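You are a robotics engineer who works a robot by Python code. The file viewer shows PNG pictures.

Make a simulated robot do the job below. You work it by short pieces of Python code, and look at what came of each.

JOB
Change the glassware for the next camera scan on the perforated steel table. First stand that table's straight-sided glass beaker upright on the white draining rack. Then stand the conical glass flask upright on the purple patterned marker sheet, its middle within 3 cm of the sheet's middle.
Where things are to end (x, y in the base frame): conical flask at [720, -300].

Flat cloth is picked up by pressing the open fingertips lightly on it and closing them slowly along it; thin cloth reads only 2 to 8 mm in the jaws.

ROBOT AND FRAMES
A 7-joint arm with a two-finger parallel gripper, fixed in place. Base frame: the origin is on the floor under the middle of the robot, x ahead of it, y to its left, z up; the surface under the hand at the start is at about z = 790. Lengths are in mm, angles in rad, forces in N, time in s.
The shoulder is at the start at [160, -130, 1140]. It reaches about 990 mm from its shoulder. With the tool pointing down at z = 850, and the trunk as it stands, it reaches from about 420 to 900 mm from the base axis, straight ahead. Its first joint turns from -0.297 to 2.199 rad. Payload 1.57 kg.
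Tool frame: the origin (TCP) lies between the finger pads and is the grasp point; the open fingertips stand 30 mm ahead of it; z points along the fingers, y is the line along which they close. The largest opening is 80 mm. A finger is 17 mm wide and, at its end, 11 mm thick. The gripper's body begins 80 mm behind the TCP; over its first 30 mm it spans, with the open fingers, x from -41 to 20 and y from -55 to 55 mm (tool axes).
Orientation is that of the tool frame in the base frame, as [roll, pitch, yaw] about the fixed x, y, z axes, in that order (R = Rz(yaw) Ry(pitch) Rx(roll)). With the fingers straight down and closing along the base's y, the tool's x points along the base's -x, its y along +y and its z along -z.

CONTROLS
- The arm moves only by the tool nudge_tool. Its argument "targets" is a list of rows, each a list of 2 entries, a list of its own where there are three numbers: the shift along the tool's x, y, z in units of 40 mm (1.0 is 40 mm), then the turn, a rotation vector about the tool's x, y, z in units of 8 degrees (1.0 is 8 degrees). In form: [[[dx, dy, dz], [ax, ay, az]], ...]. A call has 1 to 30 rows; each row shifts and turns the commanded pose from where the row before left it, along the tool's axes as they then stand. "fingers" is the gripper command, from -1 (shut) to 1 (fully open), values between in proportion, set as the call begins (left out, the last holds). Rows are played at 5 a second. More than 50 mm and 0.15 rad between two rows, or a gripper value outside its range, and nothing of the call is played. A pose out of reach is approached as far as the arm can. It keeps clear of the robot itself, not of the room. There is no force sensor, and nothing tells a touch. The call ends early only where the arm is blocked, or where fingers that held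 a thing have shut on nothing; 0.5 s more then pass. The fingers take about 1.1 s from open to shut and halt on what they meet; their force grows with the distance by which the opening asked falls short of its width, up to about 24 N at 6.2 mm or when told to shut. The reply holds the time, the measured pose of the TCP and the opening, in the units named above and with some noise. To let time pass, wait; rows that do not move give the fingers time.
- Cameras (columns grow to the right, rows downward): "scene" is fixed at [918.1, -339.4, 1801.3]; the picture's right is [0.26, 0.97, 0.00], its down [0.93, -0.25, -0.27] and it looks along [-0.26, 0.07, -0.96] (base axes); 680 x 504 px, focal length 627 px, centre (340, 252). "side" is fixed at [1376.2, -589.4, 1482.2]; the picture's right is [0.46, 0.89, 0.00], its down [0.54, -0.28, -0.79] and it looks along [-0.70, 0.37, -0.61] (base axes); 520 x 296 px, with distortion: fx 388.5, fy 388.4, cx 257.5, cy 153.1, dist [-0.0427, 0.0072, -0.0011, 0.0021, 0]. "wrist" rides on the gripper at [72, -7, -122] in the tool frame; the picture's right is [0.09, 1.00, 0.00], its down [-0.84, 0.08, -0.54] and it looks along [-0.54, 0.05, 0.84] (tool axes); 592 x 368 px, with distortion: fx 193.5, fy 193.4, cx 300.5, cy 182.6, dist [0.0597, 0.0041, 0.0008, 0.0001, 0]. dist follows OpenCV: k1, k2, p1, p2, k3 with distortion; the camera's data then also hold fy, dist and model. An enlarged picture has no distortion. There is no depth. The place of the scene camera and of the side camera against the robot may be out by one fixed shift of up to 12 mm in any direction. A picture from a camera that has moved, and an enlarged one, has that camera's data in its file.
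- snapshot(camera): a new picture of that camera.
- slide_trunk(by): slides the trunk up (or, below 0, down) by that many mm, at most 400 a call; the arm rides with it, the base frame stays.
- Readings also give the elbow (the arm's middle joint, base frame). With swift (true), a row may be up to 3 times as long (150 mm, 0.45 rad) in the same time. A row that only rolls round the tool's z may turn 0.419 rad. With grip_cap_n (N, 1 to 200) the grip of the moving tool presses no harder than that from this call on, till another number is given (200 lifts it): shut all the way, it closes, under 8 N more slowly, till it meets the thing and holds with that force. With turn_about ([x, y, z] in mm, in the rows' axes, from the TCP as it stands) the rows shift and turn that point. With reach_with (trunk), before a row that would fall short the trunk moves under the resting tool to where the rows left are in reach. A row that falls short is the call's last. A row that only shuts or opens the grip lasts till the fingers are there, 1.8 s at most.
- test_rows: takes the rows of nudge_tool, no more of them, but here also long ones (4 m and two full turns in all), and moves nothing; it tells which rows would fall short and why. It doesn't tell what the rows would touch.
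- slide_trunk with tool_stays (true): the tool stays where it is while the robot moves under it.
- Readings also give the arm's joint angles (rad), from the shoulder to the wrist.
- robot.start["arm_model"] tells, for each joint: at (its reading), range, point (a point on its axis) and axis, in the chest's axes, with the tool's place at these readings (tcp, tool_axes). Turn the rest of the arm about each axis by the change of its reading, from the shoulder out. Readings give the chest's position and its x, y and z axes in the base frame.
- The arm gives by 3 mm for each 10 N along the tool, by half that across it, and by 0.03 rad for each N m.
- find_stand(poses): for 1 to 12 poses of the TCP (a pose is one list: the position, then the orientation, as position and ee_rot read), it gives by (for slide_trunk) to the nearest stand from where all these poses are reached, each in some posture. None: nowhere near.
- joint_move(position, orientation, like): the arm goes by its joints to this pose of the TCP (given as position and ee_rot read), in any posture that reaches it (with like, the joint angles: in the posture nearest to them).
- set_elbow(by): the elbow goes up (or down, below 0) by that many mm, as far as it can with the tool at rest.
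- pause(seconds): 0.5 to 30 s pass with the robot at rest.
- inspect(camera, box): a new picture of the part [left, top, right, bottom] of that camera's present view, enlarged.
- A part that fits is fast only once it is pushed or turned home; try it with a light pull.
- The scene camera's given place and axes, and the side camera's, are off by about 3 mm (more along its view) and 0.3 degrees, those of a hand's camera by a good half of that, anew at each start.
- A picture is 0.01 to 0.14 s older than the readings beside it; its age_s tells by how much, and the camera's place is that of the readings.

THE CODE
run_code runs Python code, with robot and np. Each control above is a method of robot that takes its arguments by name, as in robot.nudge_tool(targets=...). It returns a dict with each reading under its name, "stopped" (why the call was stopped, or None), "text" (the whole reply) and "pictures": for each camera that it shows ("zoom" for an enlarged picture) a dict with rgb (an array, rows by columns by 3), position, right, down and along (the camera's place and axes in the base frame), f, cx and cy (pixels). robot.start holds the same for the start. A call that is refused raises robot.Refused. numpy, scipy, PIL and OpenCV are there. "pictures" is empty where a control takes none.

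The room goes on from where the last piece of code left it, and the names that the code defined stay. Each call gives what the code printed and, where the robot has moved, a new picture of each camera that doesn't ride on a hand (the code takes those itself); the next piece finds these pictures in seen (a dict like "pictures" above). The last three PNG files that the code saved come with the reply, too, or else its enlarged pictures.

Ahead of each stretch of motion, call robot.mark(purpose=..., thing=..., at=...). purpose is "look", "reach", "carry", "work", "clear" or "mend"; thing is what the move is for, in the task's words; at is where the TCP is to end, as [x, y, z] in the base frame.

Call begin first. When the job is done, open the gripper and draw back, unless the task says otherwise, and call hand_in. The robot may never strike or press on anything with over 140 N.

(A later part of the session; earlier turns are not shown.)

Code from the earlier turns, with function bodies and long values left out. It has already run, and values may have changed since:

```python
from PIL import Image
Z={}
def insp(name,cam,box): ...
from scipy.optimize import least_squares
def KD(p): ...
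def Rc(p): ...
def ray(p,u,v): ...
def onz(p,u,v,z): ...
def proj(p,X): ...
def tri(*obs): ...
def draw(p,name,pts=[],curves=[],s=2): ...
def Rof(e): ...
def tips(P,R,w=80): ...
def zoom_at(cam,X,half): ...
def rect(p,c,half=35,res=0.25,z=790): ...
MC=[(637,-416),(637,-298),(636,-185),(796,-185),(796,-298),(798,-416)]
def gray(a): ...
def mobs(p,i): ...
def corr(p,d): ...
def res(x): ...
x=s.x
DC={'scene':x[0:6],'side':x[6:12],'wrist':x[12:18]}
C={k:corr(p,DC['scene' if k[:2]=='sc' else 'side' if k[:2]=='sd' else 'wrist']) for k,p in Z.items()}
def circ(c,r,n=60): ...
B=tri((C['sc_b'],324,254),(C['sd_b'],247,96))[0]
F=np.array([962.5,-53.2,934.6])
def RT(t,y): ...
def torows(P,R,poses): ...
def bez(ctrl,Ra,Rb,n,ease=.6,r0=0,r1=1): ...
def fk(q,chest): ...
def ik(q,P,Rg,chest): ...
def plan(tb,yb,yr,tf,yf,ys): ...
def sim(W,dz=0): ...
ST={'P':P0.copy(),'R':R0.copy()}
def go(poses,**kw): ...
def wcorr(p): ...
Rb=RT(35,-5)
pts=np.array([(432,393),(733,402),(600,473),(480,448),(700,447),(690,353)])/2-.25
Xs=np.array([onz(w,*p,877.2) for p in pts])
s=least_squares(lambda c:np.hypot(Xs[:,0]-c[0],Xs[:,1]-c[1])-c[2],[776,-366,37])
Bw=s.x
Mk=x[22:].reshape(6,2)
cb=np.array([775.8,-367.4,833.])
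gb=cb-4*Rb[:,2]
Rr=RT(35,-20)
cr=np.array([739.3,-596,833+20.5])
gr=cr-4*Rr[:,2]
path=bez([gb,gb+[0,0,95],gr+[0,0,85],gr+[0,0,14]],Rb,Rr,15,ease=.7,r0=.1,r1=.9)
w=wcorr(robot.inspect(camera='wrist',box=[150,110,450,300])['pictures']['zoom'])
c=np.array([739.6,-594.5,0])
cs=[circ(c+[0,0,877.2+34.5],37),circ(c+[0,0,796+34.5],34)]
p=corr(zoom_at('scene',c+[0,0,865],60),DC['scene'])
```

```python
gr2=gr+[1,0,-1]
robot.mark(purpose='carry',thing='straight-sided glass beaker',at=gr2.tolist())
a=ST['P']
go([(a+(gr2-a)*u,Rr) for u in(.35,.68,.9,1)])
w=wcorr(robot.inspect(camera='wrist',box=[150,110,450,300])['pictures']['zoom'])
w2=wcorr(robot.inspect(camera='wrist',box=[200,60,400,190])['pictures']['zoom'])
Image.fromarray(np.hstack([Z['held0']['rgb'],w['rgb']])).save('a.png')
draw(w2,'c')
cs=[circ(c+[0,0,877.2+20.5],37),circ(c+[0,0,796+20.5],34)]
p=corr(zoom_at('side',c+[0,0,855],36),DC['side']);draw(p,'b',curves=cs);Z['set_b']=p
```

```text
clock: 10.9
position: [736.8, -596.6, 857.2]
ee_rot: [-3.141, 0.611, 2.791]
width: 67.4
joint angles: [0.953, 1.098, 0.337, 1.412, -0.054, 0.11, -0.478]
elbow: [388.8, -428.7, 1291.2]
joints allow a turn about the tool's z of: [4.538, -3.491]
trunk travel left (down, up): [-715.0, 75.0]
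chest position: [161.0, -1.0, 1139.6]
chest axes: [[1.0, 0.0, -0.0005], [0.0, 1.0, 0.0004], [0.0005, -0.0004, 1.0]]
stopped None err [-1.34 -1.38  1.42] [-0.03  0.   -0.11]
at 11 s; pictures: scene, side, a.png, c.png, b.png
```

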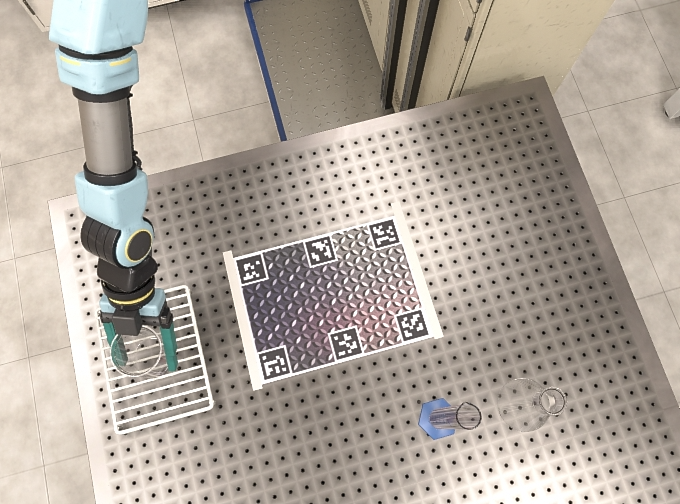

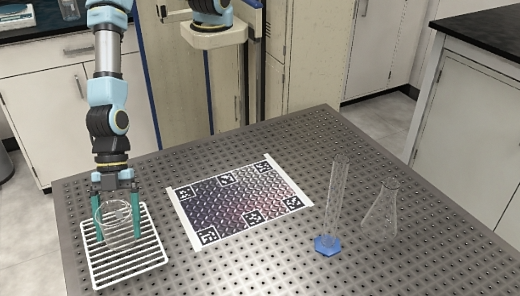

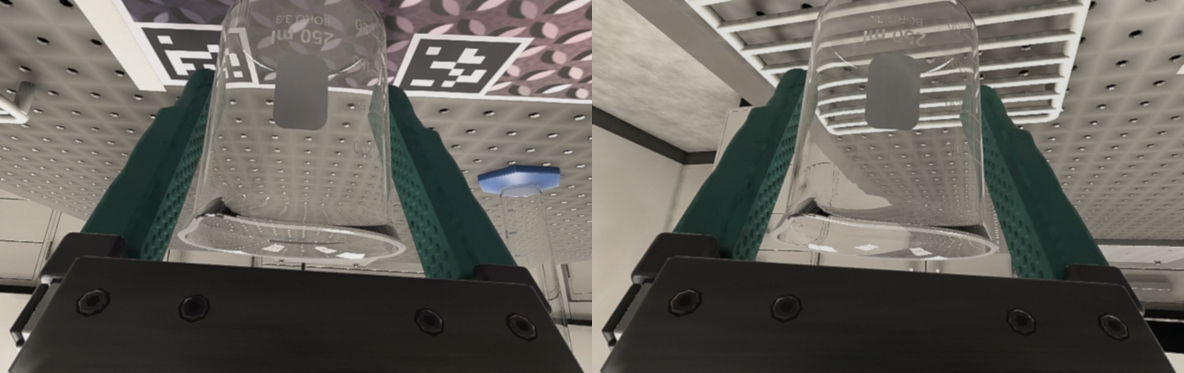

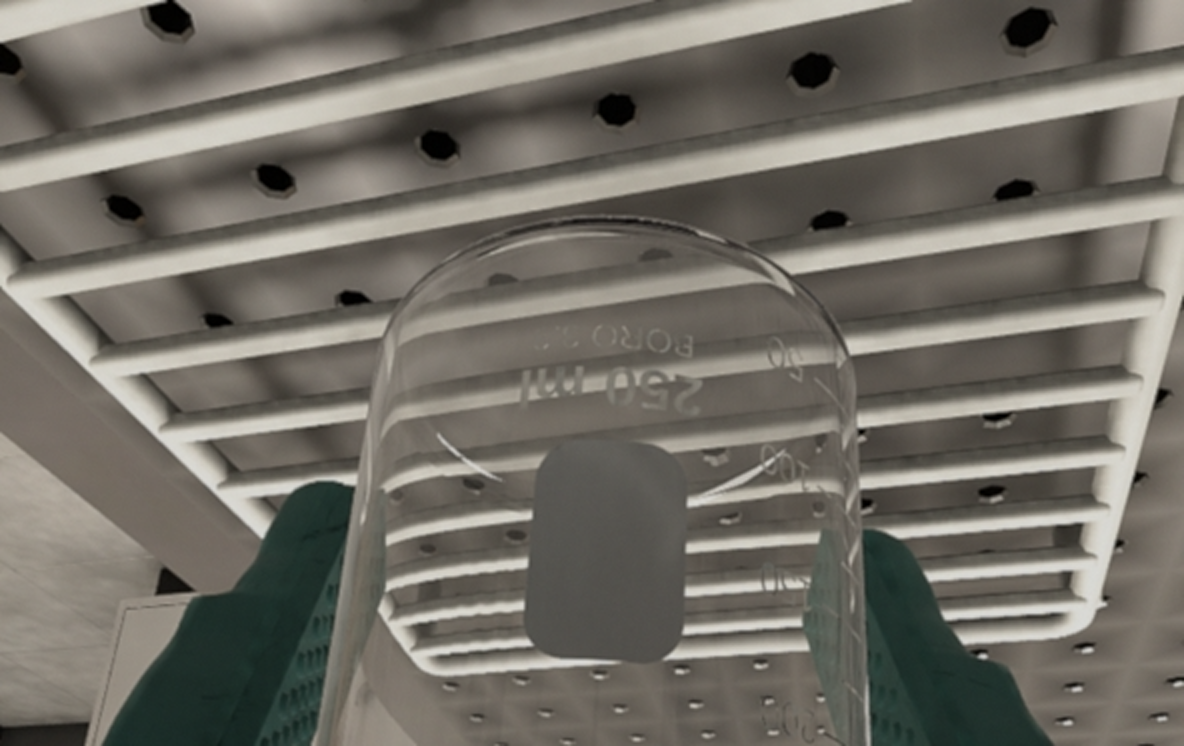

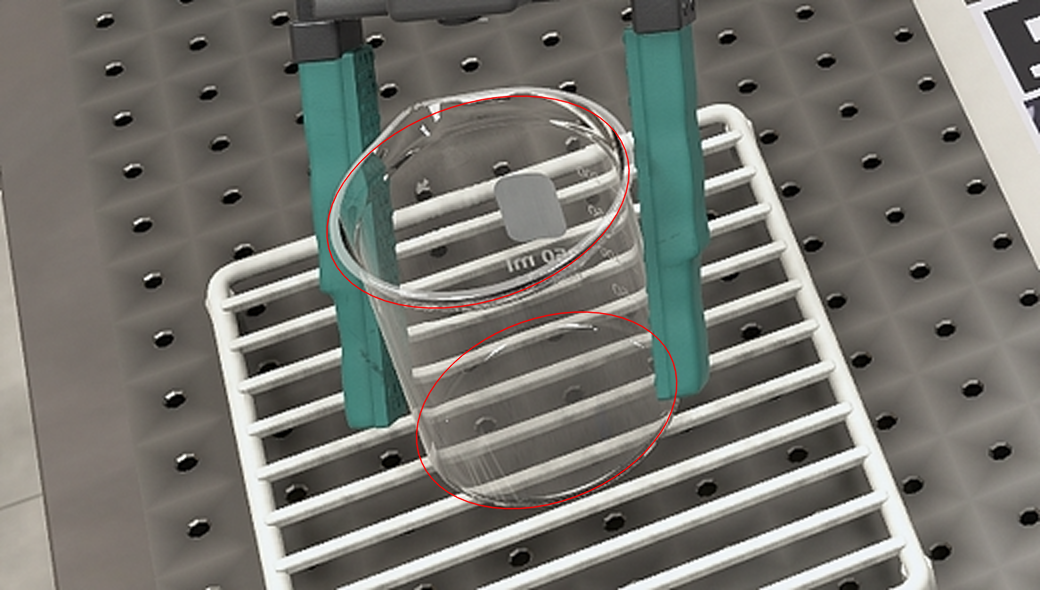

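```python
w3=wcorr(robot.inspect(camera='wrist',box=[185,55,415,195])['pictures']['zoom'])
ps=corr(zoom_at('scene',[740,-595,812],75),DC['scene'])
a=rect(w3,(735,-596),85,0.2,812)[200:650];b=rect(C['sc_r'],(735,-595),85,0.2,812)[200:650]
im=np.vstack([a,b]).copy()
for i in range(0,850,50): im[::4,i]=(255,0,0)
Image.fromarray(im).resize((1530,1620),Image.LANCZOS).save('a.png')
for i in (4,5):
    uv,X,sc=mobs(Z['held0'],i);print(i,onz(Z['held0'],*uv,791.3)[:2]-Mk[i],sc)
for q,ch in(([0.668, 1.012, 0.316, 1.745, -0.023, -0.147, -0.463],[161.2, -0.8, 1139.5]),([0.956, 1.07, 0.339, 1.428, -0.051, 0.122, -0.475],[161.2, -1.1, 1139.5]),(ST['r']['joint angles'],ST['r']['chest position'])): print(fk(q,np.array(ch))[0])
print(gb,gr+[0,0,14],gr2)
```

```text
4 [-0.78 -4.25] 0.89487785
5 [-1.1  -1.46] 0.70007527
[ 775.57 -368.99  836.58]
[ 737.22 -597.55  872.05]
[ 738.35 -598.47  858.76]
[ 773.51 -367.2   836.28] [ 737.14 -595.22  870.78] [ 738.14 -595.22  855.78]
at 11 s; pictures: a.png
```

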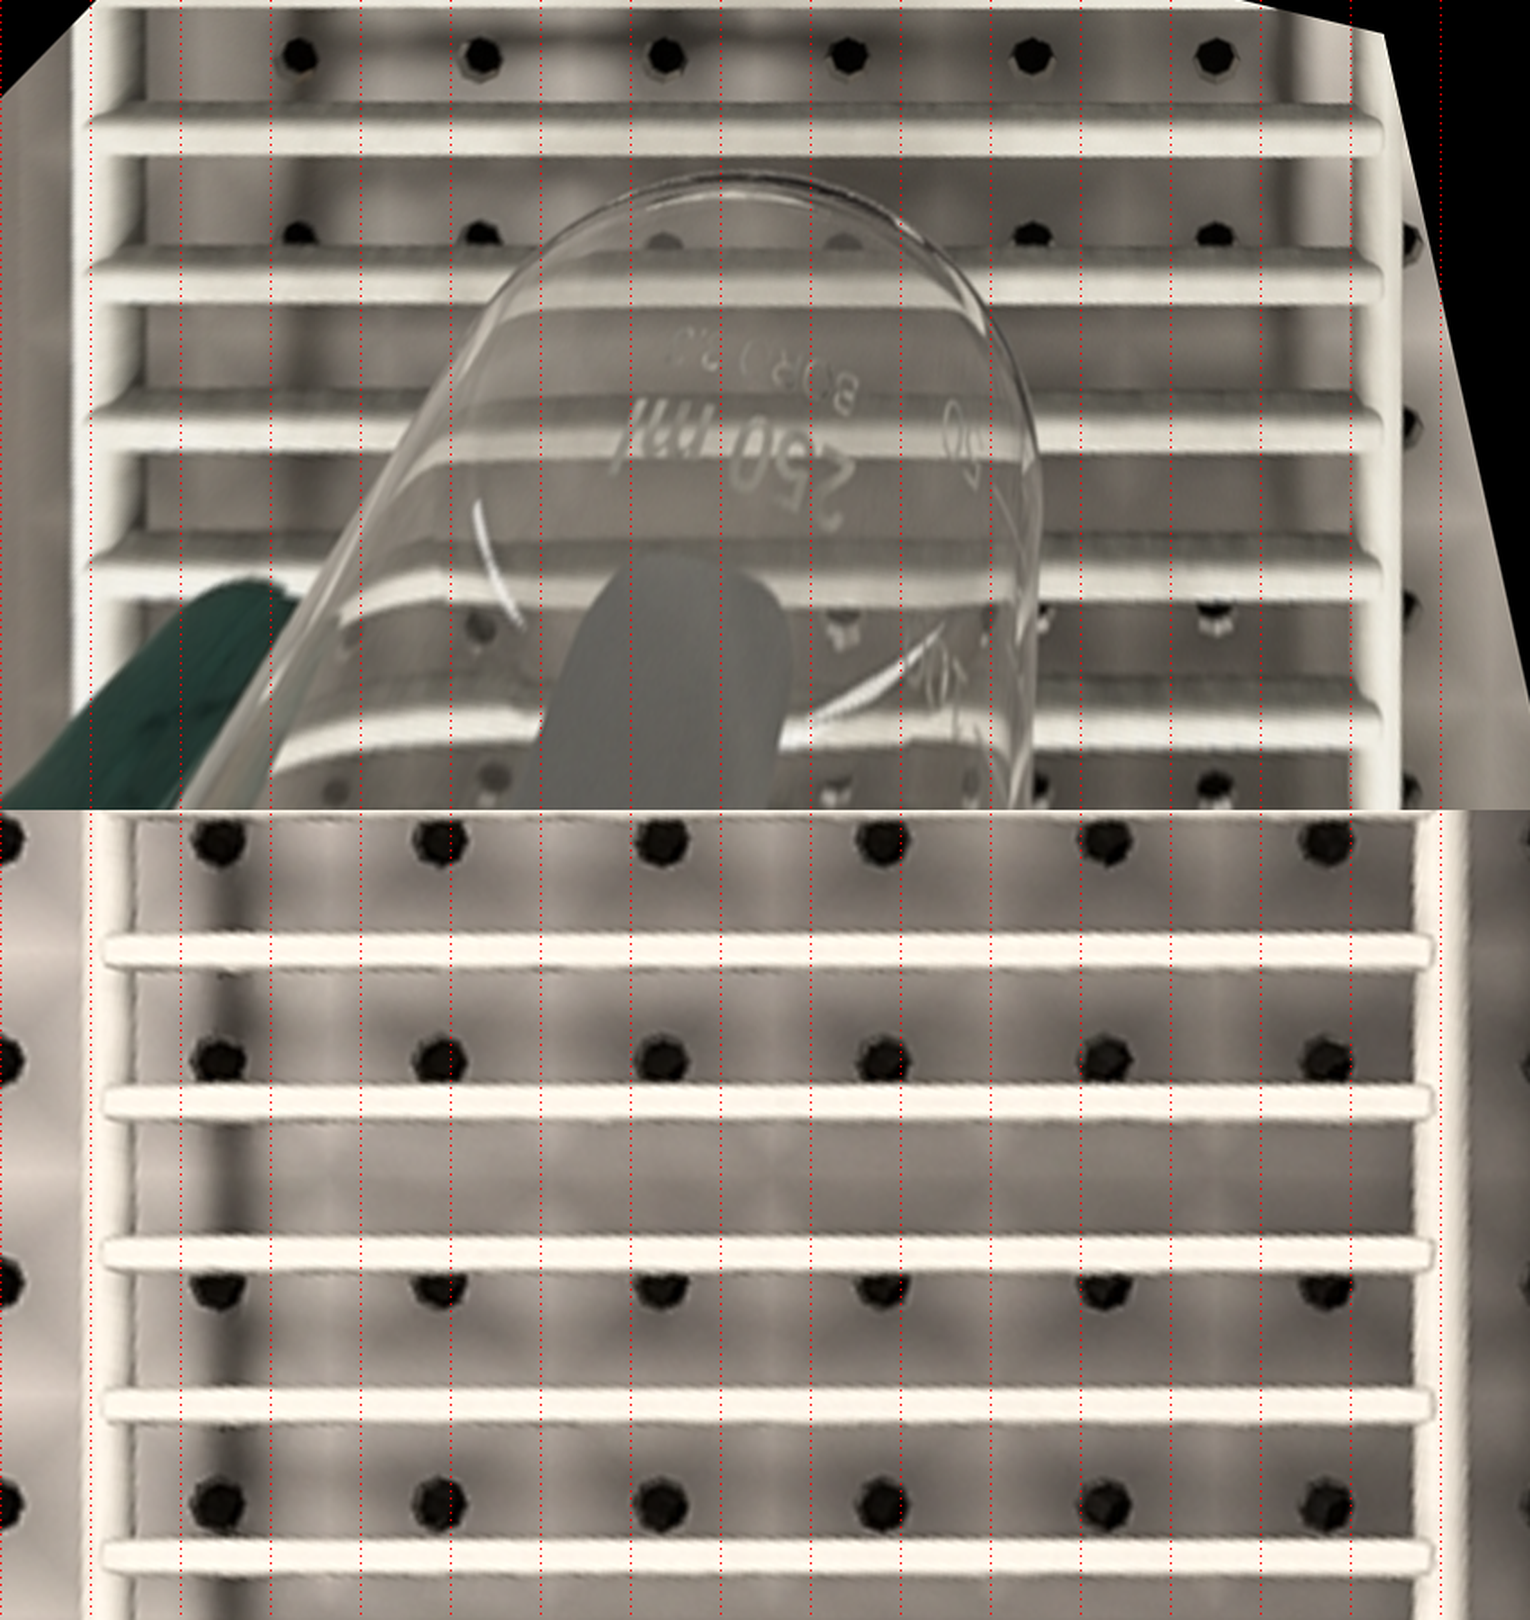

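```python
Rf=RT(48,3);cf=np.array([962.3,-54,912.]);gf=cf-4*Rf[:,2]
back=gr2-105*Rr[:,2];pre=gf-75*Rf[:,2]
p1=[(gr2+(back-gr2)*u,Rr) for u in(.07,.22,.44,.7,1)]
p2=bez([back,back-70*Rr[:,2]+[0,30,0],pre-170*Rf[:,2]+[0,-15,-50],pre],Rr,Rf,18,ease=.55,r0=.03,r1=.92)
def cylgap(path):
    d=[]
    for P,R in path:
        H=np.array([P+R@[x_,y_,z_] for x_ in(-10,10) for y_ in(-65,0,65) for z_ in(30,-30,-100)])
        d.append(np.hypot(H[:,0]-947,H[:,1]+190).min()-17)
    return min(d)
print(cylgap(p2),max(p[0][2] for p in p2));print(robot.test_rows(targets=torows(ST['P'],ST['R'],p1+p2))['text'])
assert cylgap(p2)>40
robot.mark(purpose='clear',thing='straight-sided glass beaker',at=back.tolist())
go([(ST['P'],ST['R'])]+p1,fingers=1)
robot.mark(purpose='reach',thing='conical glass flask',at=gf.tolist())
if ST['r']['stopped'] is None: go(p2)
p=corr(zoom_at('side',c+[0,0,855],36),DC['side']);draw(p,'a',curves=cs)
fc=[circ(F,19),circ([F[0],F[1],900],17),circ([F[0],F[1],797],41)]
w=wcorr(robot.inspect(camera='wrist',box=[170,50,430,220])['pictures']['zoom']);draw(w,'b',curves=fc+tips(ST['mP'],ST['mR']))
p=corr(zoom_at('scene',F+[-15,0,0],60),DC['scene']);draw(p,'c',curves=fc[:1]+tips(ST['mP'],ST['mR']))
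```

```text
52.91472395025217 1000.7524718896333
every row is in reach
clock: 12.8
position: [682.8, -573.4, 941.7]
ee_rot: [-3.14, 0.611, 2.791]
width: 80.0
joint angles: [1.058, 0.852, 0.396, 1.681, -0.049, 0.101, -0.475]
elbow: [332.9, -409.7, 1375.7]
joints allow a turn about the tool's z of: [4.712, -3.665]
trunk travel left (down, up): [-715.0, 75.0]
chest position: [161.1, -1.0, 1139.4]
chest axes: [[1.0, 0.0001, -0.0005], [-0.0001, 1.0, 0.0005], [0.0005, -0.0005, 1.0]]
stopped None err [ 1.25  1.22 -0.09] [-0.07  0.02 -0.14]
Traceback (most recent call last):
  File "code16", line 17, in <module>
    if ST['r']['stopped'] is None: go(p2)
                                   ~~^^^^
  File "code10", line 5, in go
    r=robot.nudge_tool(targets=rows,**kw)
Refused: row 9 steps farther than a row can; nothing moved
at 13 s; pictures: scene, side
```

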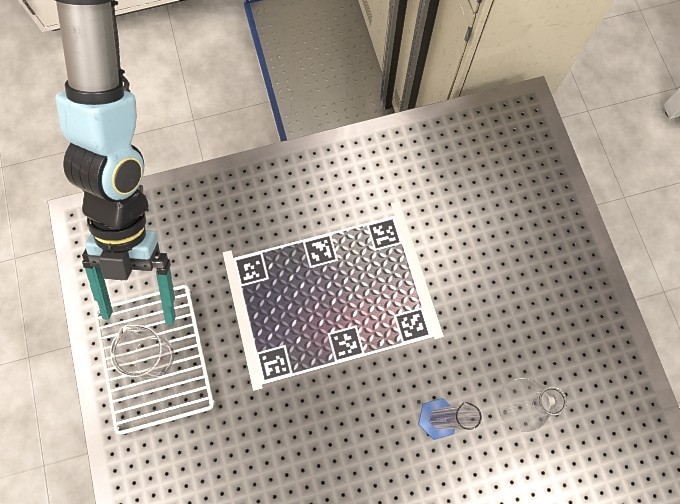

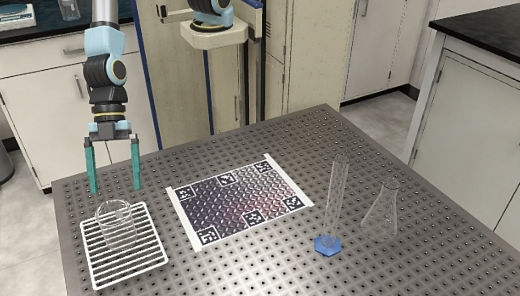

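```python
p2=bez([back,back-70*Rr[:,2]+[0,30,0],pre-170*Rf[:,2]+[0,-15,-50],pre],Rr,Rf,20,ease=.5,r0=.03,r1=.92)
print(cylgap(p2),max(np.linalg.norm(r[0])*40 for r in torows(ST['P'],ST['R'],p2)))
robot.mark(purpose='reach',thing='conical glass flask',at=gf.tolist())
go(p2)
p=corr(zoom_at('side',c+[0,0,855],36),DC['side']);draw(p,'a',curves=cs)
fc=[circ(F,19),circ([F[0],F[1],900],17),circ([F[0],F[1],797],41)]
w=wcorr(robot.inspect(camera='wrist',box=[170,50,430,220])['pictures']['zoom']);draw(w,'b',curves=fc+tips(ST['mP'],ST['mR']))
p=corr(zoom_at('scene',F+[-15,0,0],60),DC['scene']);draw(p,'c',curves=fc[:1]+tips(ST['mP'],ST['mR']))
```

```text
52.89525741584585 44.980540597277816
clock: 17.4
position: [903.5, -59.3, 964.4]
ee_rot: [-3.138, 0.835, -3.085]
width: 80.0
joint angles: [-0.03, 0.86, 0.113, 1.627, 0.487, -0.204, -0.511]
elbow: [491.6, -114.2, 1372.7]
joints allow a turn about the tool's z of: [5.236, -3.491]
trunk travel left (down, up): [-715.0, 75.0]
chest position: [161.1, -0.4, 1137.8]
chest axes: [[1.0, 0.0, -0.0007], [0.0, 1.0, -0.0002], [0.0007, 0.0002, 1.0]]
stopped None err [-0.17 -2.23 -0.46] [-0.15  0.15  0.09]
at 17 s; pictures: scene, side, a.png, b.png, c.png
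```

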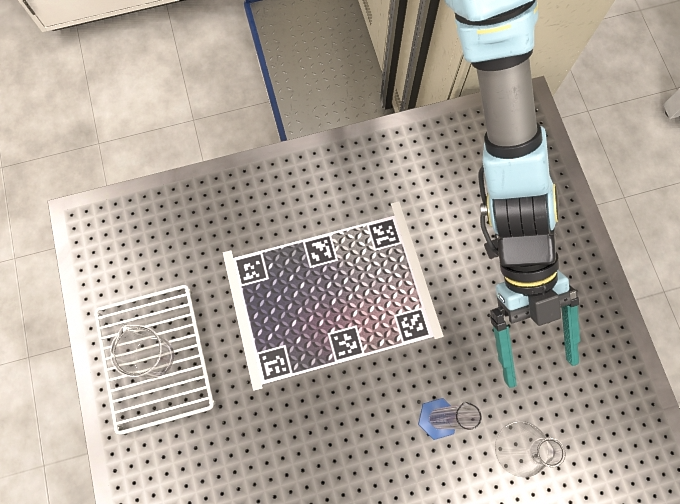

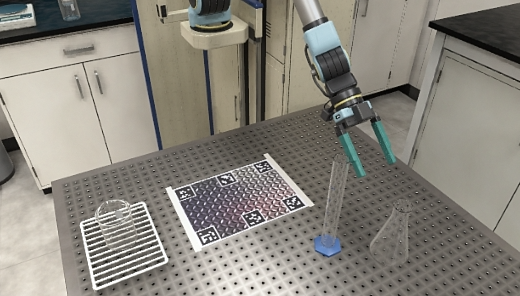

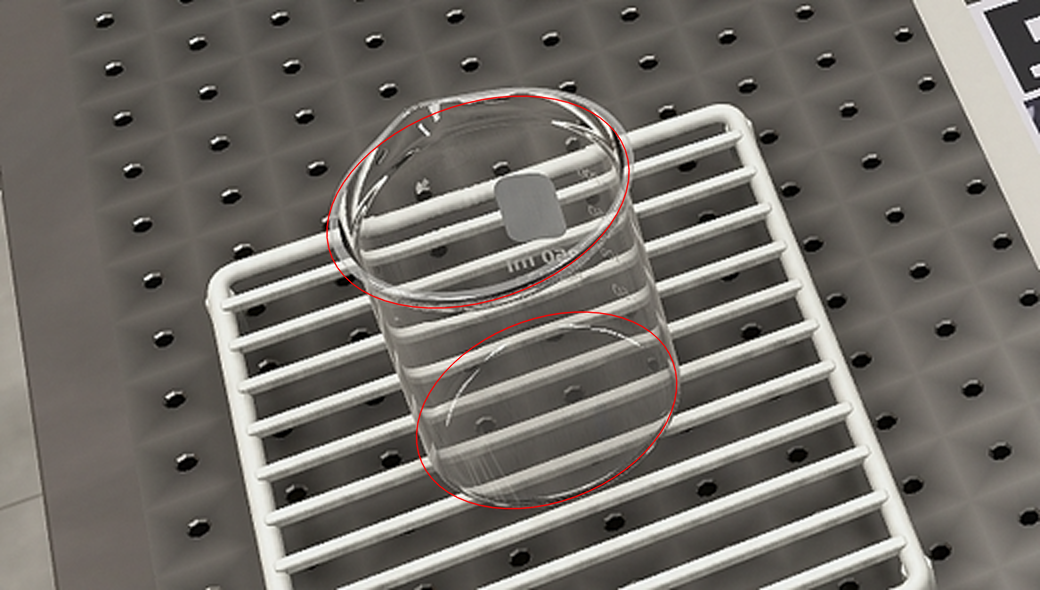

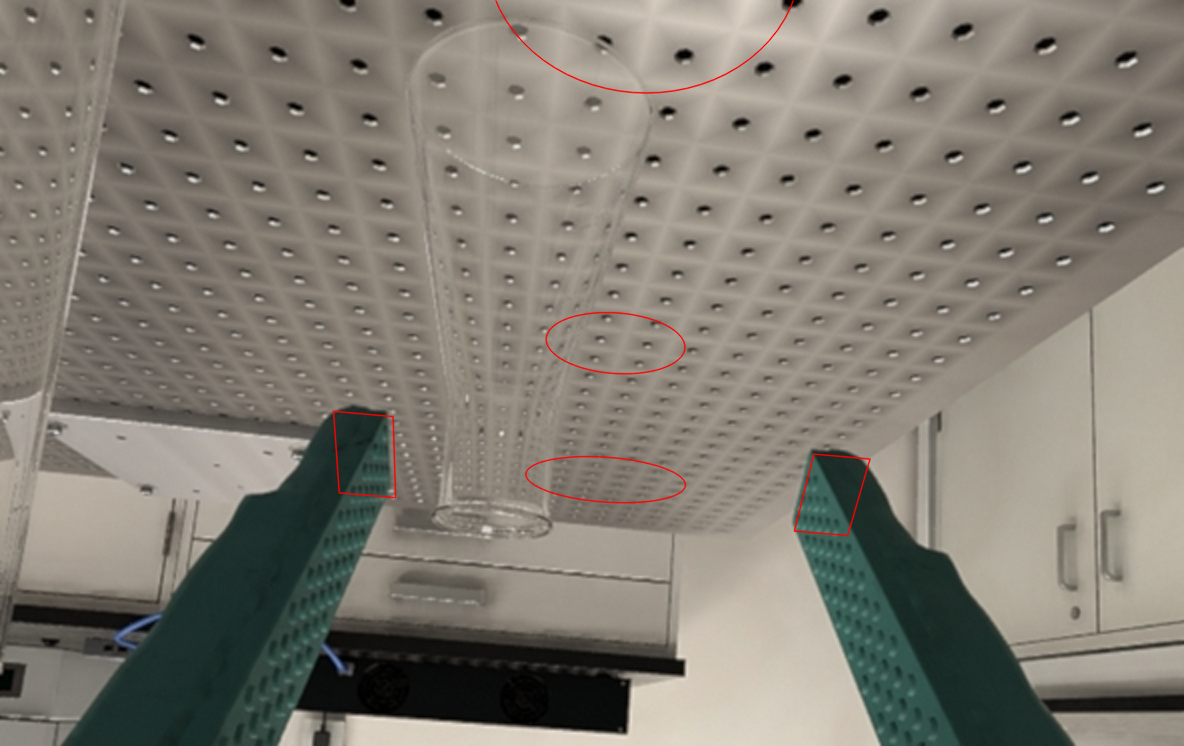

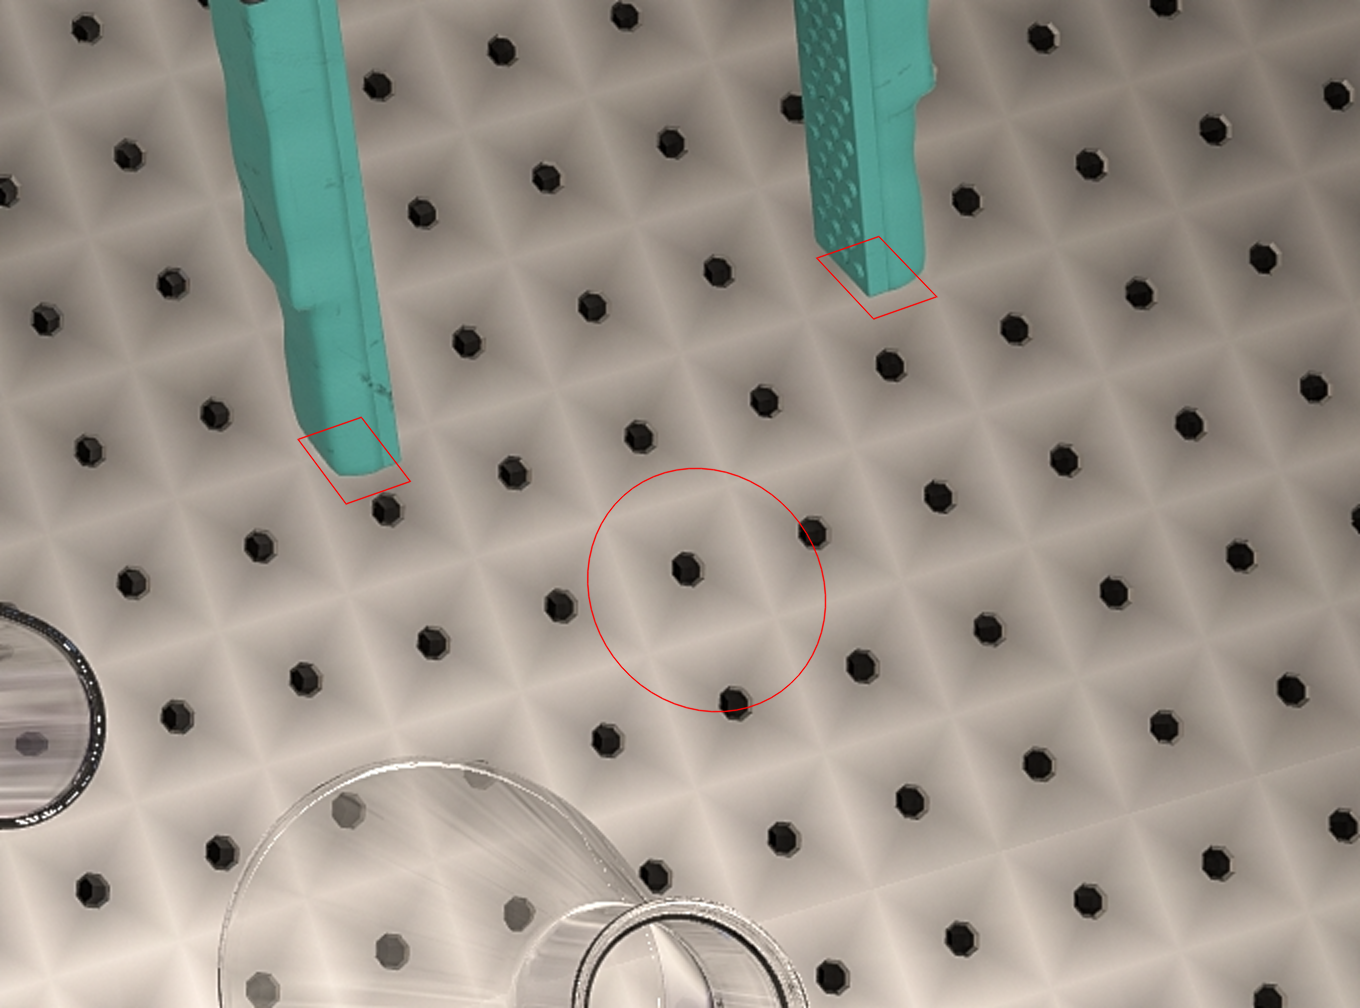

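```python
sc=corr(seen['scene'],DC['scene']);sd=corr(seen['side'],DC['side'])
F2,e=tri((sc,549,452),(sd,403,206));print(F2,e)
F2=onz(sc,549,452,934.6);print(F2)
fc=[circ(F2,19),circ([F2[0],F2[1],900],17),circ([F2[0],F2[1],797],41)]
C['sc_f3']=corr(zoom_at('scene',F2+[0,0,-50],50),DC['scene']);draw(C['sc_f3'],'a',curves=fc)
C['sd_f3']=corr(zoom_at('side',F2+[0,0,-70],40),DC['side']);draw(C['sd_f3'],'b',curves=fc)
w=wcorr(robot.inspect(camera='wrist',box=[190,45,390,185])['pictures']['zoom']);draw(w,'c',curves=fc)
```

```text
[1023.58  -80.05  933.16] [1.2, 1.2]
[1022.62  -81.47  934.6 ]
at 17 s; pictures: a.png, b.png, c.png
```

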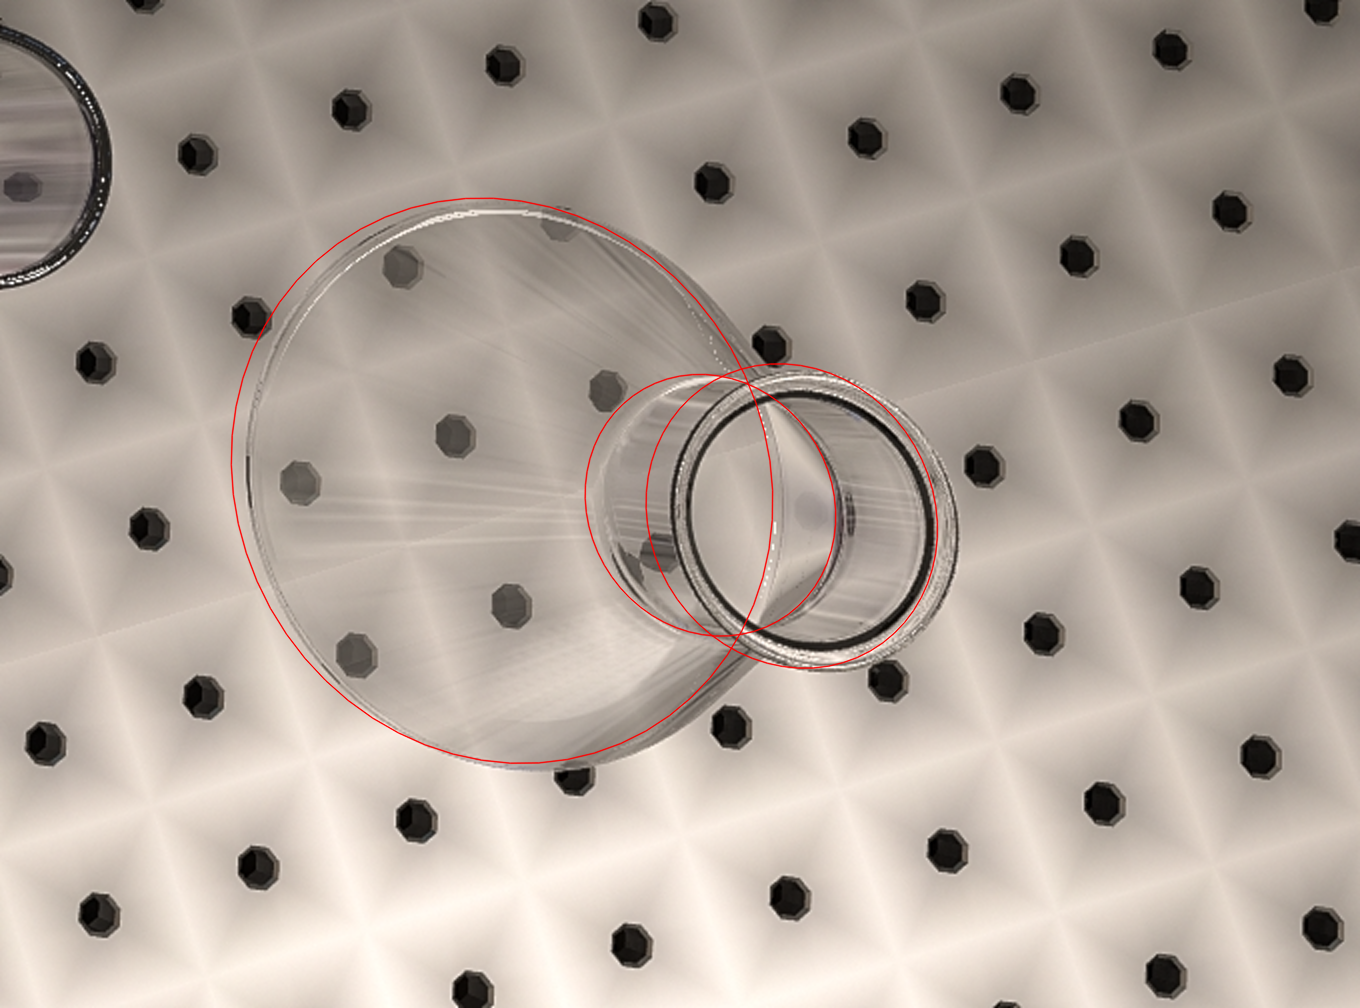

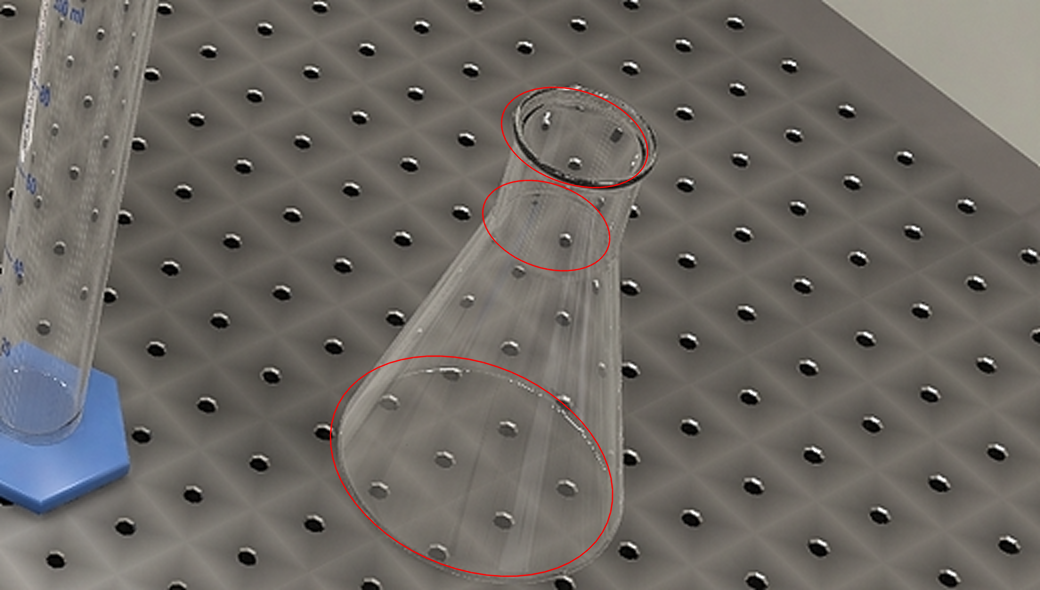

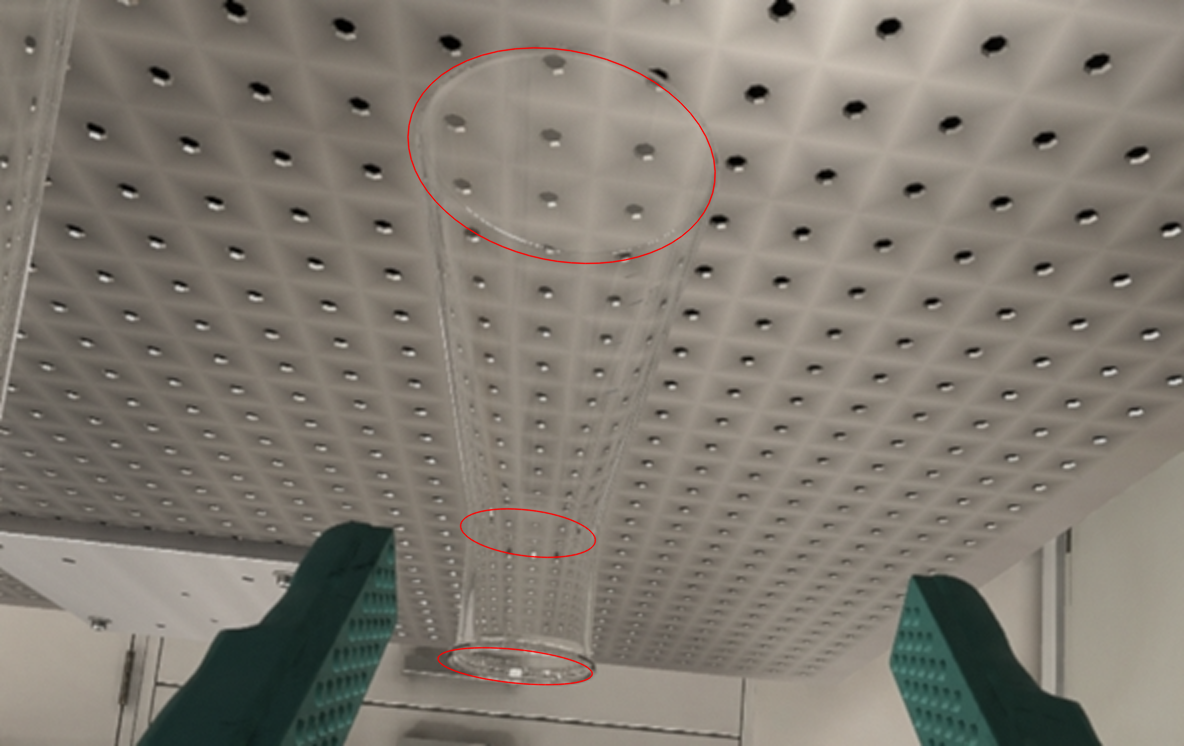

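```python
F2=onz(C['sc_f3'],815/2-.25,520/2-.25,934.6);print(F2)
Rf=RT(50,-7);cf=np.array([F2[0]+1.8,-79,911.5]);gf=cf-4*Rf[:,2]
path=bez([ST['P'],gf-62*Rf[:,2],gf],ST['R'],Rf,8,r1=.7)
t=robot.test_rows(targets=torows(ST['P'],ST['R'],path))['text'];print(t,cylgap(path))
assert 'every row' in t and cylgap(path)>25
robot.mark(purpose='reach',thing='conical glass flask',at=gf.tolist())
go(path,fingers=.65)
fc=[circ(F2,19),circ([F2[0],F2[1],900],17),circ([F2[0],F2[1],797],41)]
p=corr(zoom_at('scene',F2+[-20,-10,-30],60),DC['scene']);draw(p,'a',curves=fc[:1])
p=corr(zoom_at('side',F2+[0,0,-55],45),DC['side']);draw(p,'b',curves=fc)
w=wcorr(robot.inspect(camera='wrist',box=[130,55,470,275])['pictures']['zoom']);draw(w,'c',curves=fc)
```

```text
[1024.09  -78.74  934.6 ]
every row is in reach 38.437304764115616
clock: 19.8
position: [1023.0, -80.6, 913.4]
ee_rot: [-3.135, 0.873, 3.024]
width: 65.3
joint angles: [-0.07, 1.203, 0.07, 1.037, 1.721, -0.213, -1.635]
elbow: [548.8, -98.1, 1249.7]
joints allow a turn about the tool's z of: [5.411, -1.396]
trunk travel left (down, up): [-715.0, 75.0]
chest position: [161.3, -0.4, 1138.1]
chest axes: [[1.0, 0.0, -0.0008], [0.0, 1.0, -0.0002], [0.0008, 0.0002, 1.0]]
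stopped None err [ 0.16 -1.97 -0.67] [-0.24  0.01 -0.03]
at 20 s; pictures: scene, side, a.png, b.png, c.png
```

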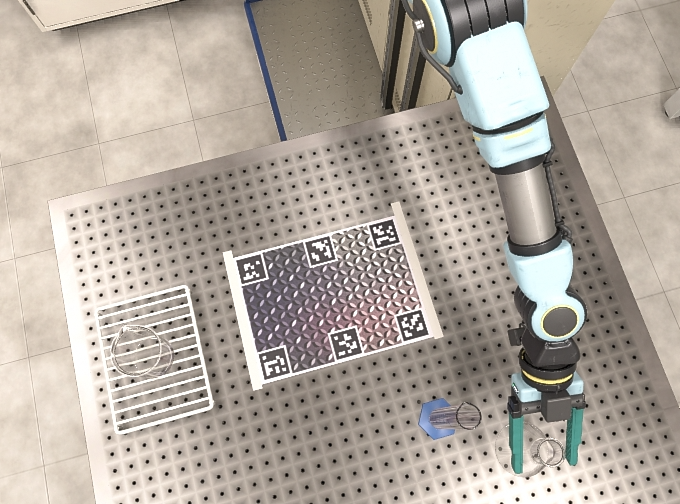

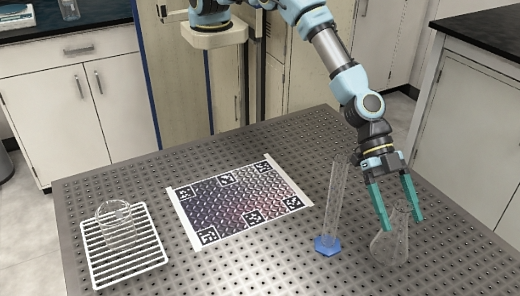

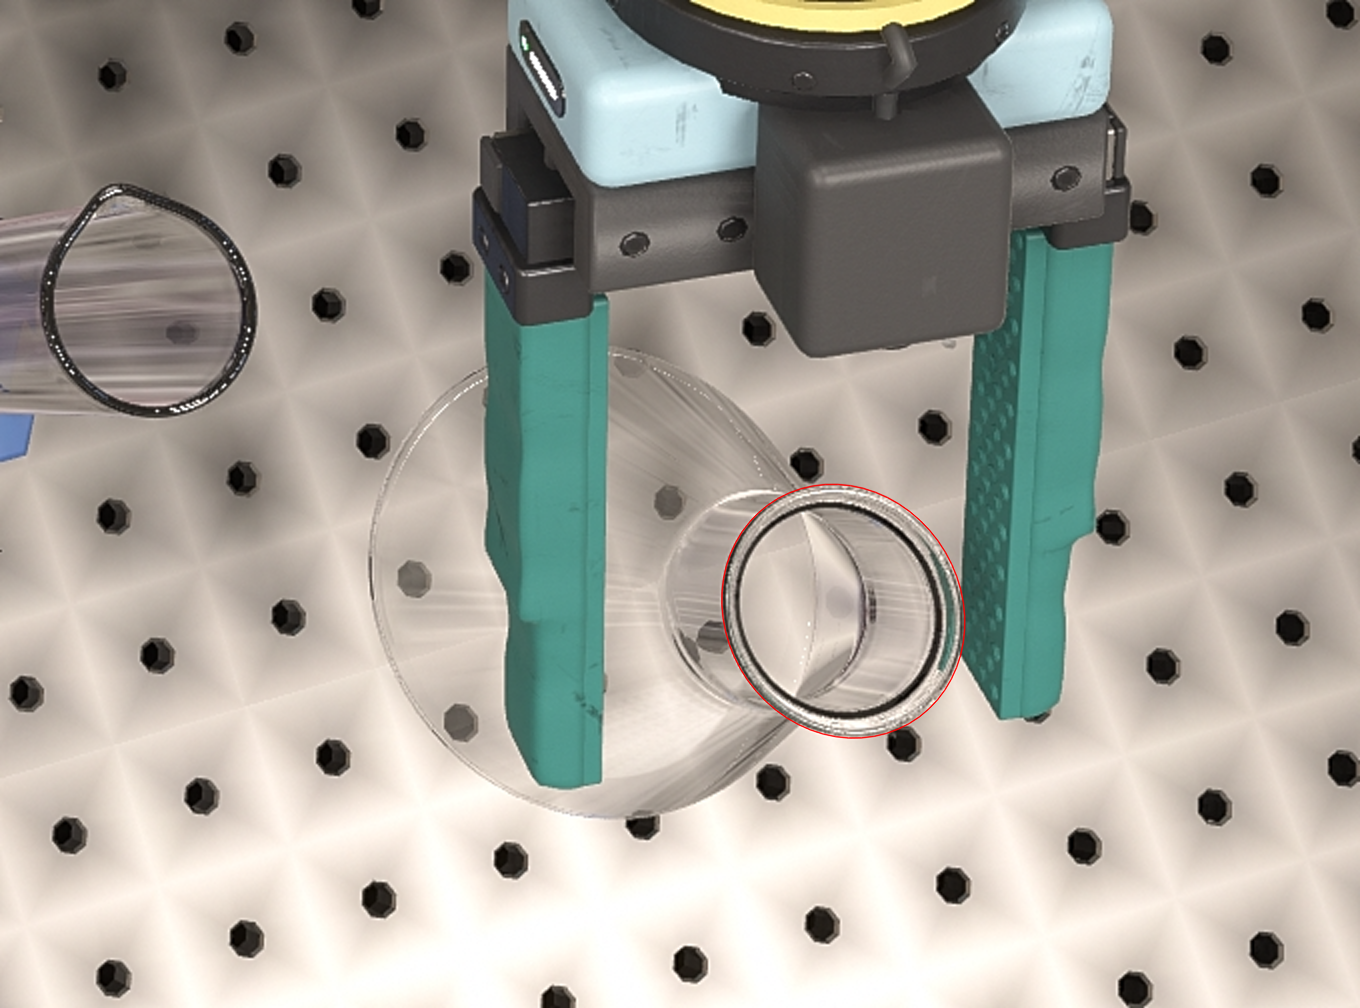

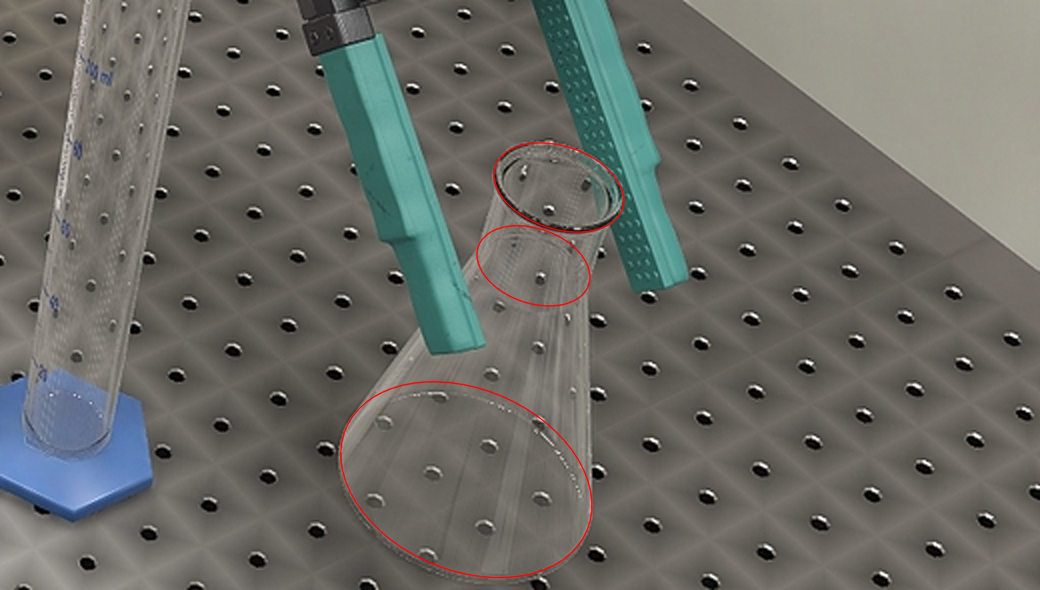

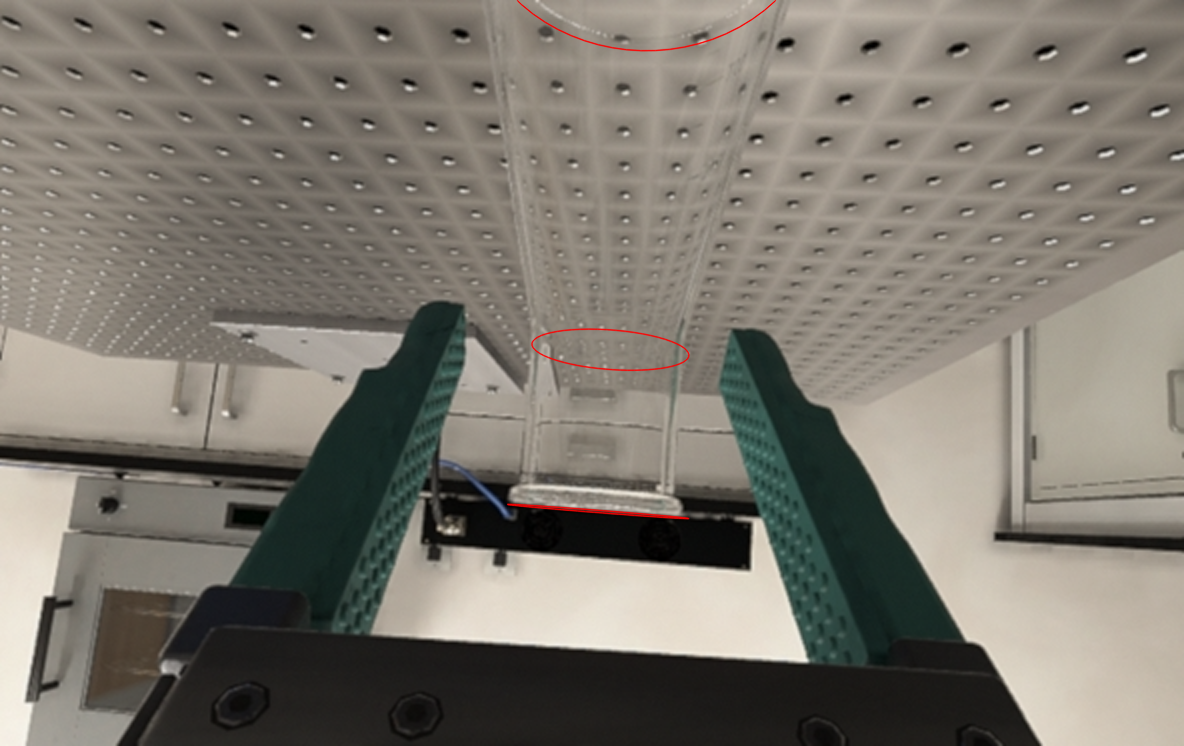

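```python
go([(ST['P'],ST['R'])],fingers=-1,grip_cap_n=16)
w=wcorr(robot.inspect(camera='wrist',box=[130,0,470,220])['pictures']['zoom']);Z['held1']=w;draw(w,'c',curves=fc)
p=corr(zoom_at('side',F2+[0,0,-55],45),DC['side']);draw(p,'b',curves=fc)
Rs=RT(50,-15);cs_=np.array([719,-300,912.]);gs=cs_-4*Rs[:,2]
path=bez([gf,gf+[0,0,85],gf+[-200,40,45],gs+[20,90,50],gs+[0,0,70],gs+[0,0,13]],Rf,Rs,20,ease=.75,r0=.35,r1=.92)
print(robot.test_rows(targets=torows(ST['P'],ST['R'],path+[(gs,Rs),(gs-100*Rs[:,2],Rs)]))['text'],cylgap(path),min(np.hypot(p[0]-947,p[1]+190)-17-42 for p,_ in path))
q=ST['r']['joint angles']
for p_,r_ in path:
    q=ik(q,p_,r_,np.array(ST['r']['chest position']));print(p_,q)
```

```text
clock: 22.1
position: [1022.5, -81.0, 913.7]
ee_rot: [-3.133, 0.871, 3.028]
width: 35.9
joint angles: [-0.066, 1.201, 0.079, 1.037, 1.724, -0.218, -1.649]
elbow: [548.2, -103.4, 1249.5]
joints allow a turn about the tool's z of: [5.411, -1.396]
trunk travel left (down, up): [-715.0, 75.0]
chest position: [161.2, -0.4, 1138.1]
chest axes: [[1.0, 0.0, -0.0007], [0.0, 1.0, -0.0003], [0.0007, 0.0003, 1.0]]
stopped None err [-0.34 -2.37 -0.37] [-0.3   0.13  0.11]
every row is in reach 19.909263594672503 46.69889033474239
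[1022.43  -78.55  919.97] [-0.06  1.19  0.09  1.04  1.74 -0.23 -1.67]
[1020.6   -78.25  927.28] [-0.06  1.17  0.1   1.06  1.74 -0.23 -1.67]
[1015.47  -77.6   936.55] [-0.07  1.14  0.08  1.09  1.73 -0.22 -1.64]
[1004.52  -76.81  946.56] [-0.1   1.1   0.03  1.16  1.68 -0.19 -1.55]
[986.64 -76.81 955.27] [-0.16  1.04 -0.09  1.26  1.51 -0.14 -1.3 ]
[962.39 -78.97 961.69] [-0.14  0.98 -0.03  1.38  1.16 -0.18 -0.98]
[933.01 -84.7  965.79] [-0.04  0.91  0.11  1.52  0.97 -0.28 -0.87]
[900.24 -95.21 967.97] [ 0.04  0.86  0.21  1.66  0.83 -0.36 -0.78]
[ 866.21 -111.12  968.8 ] [ 0.12  0.81  0.27  1.79  0.73 -0.44 -0.7 ]
[ 833.18 -132.25  968.83] [ 0.19  0.77  0.32  1.91  0.65 -0.5  -0.63]
[ 803.15 -157.46  968.48] [ 0.27  0.73  0.35  2.01  0.57 -0.55 -0.57]
[ 777.5  -184.92  967.86] [ 0.35  0.71  0.38  2.09  0.49 -0.58 -0.52]
[ 756.85 -212.53  966.81] [ 0.43  0.69  0.39  2.15  0.42 -0.6  -0.48]
[ 741.17 -238.3   964.95] [ 0.49  0.68  0.4   2.19  0.35 -0.62 -0.45]
[ 730.   -260.66  961.74] [ 0.55  0.69  0.4   2.21  0.3  -0.63 -0.43]
[ 722.65 -278.43  956.57] [ 0.6   0.7   0.4   2.22  0.25 -0.63 -0.41]
[ 718.46 -290.57  949.13] [ 0.63  0.72  0.4   2.22  0.21 -0.64 -0.41]
[ 716.68 -296.69  940.68] [ 0.64  0.74  0.4   2.21  0.19 -0.66 -0.4 ]
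[ 716.14 -298.77  933.47] [ 0.65  0.76  0.4   2.21  0.18 -0.67 -0.4 ]
[ 716.04 -299.21  927.57] [ 0.65  0.77  0.4   2.21  0.17 -0.68 -0.4 ]
at 22 s; pictures: scene, side, c.png, b.png
```

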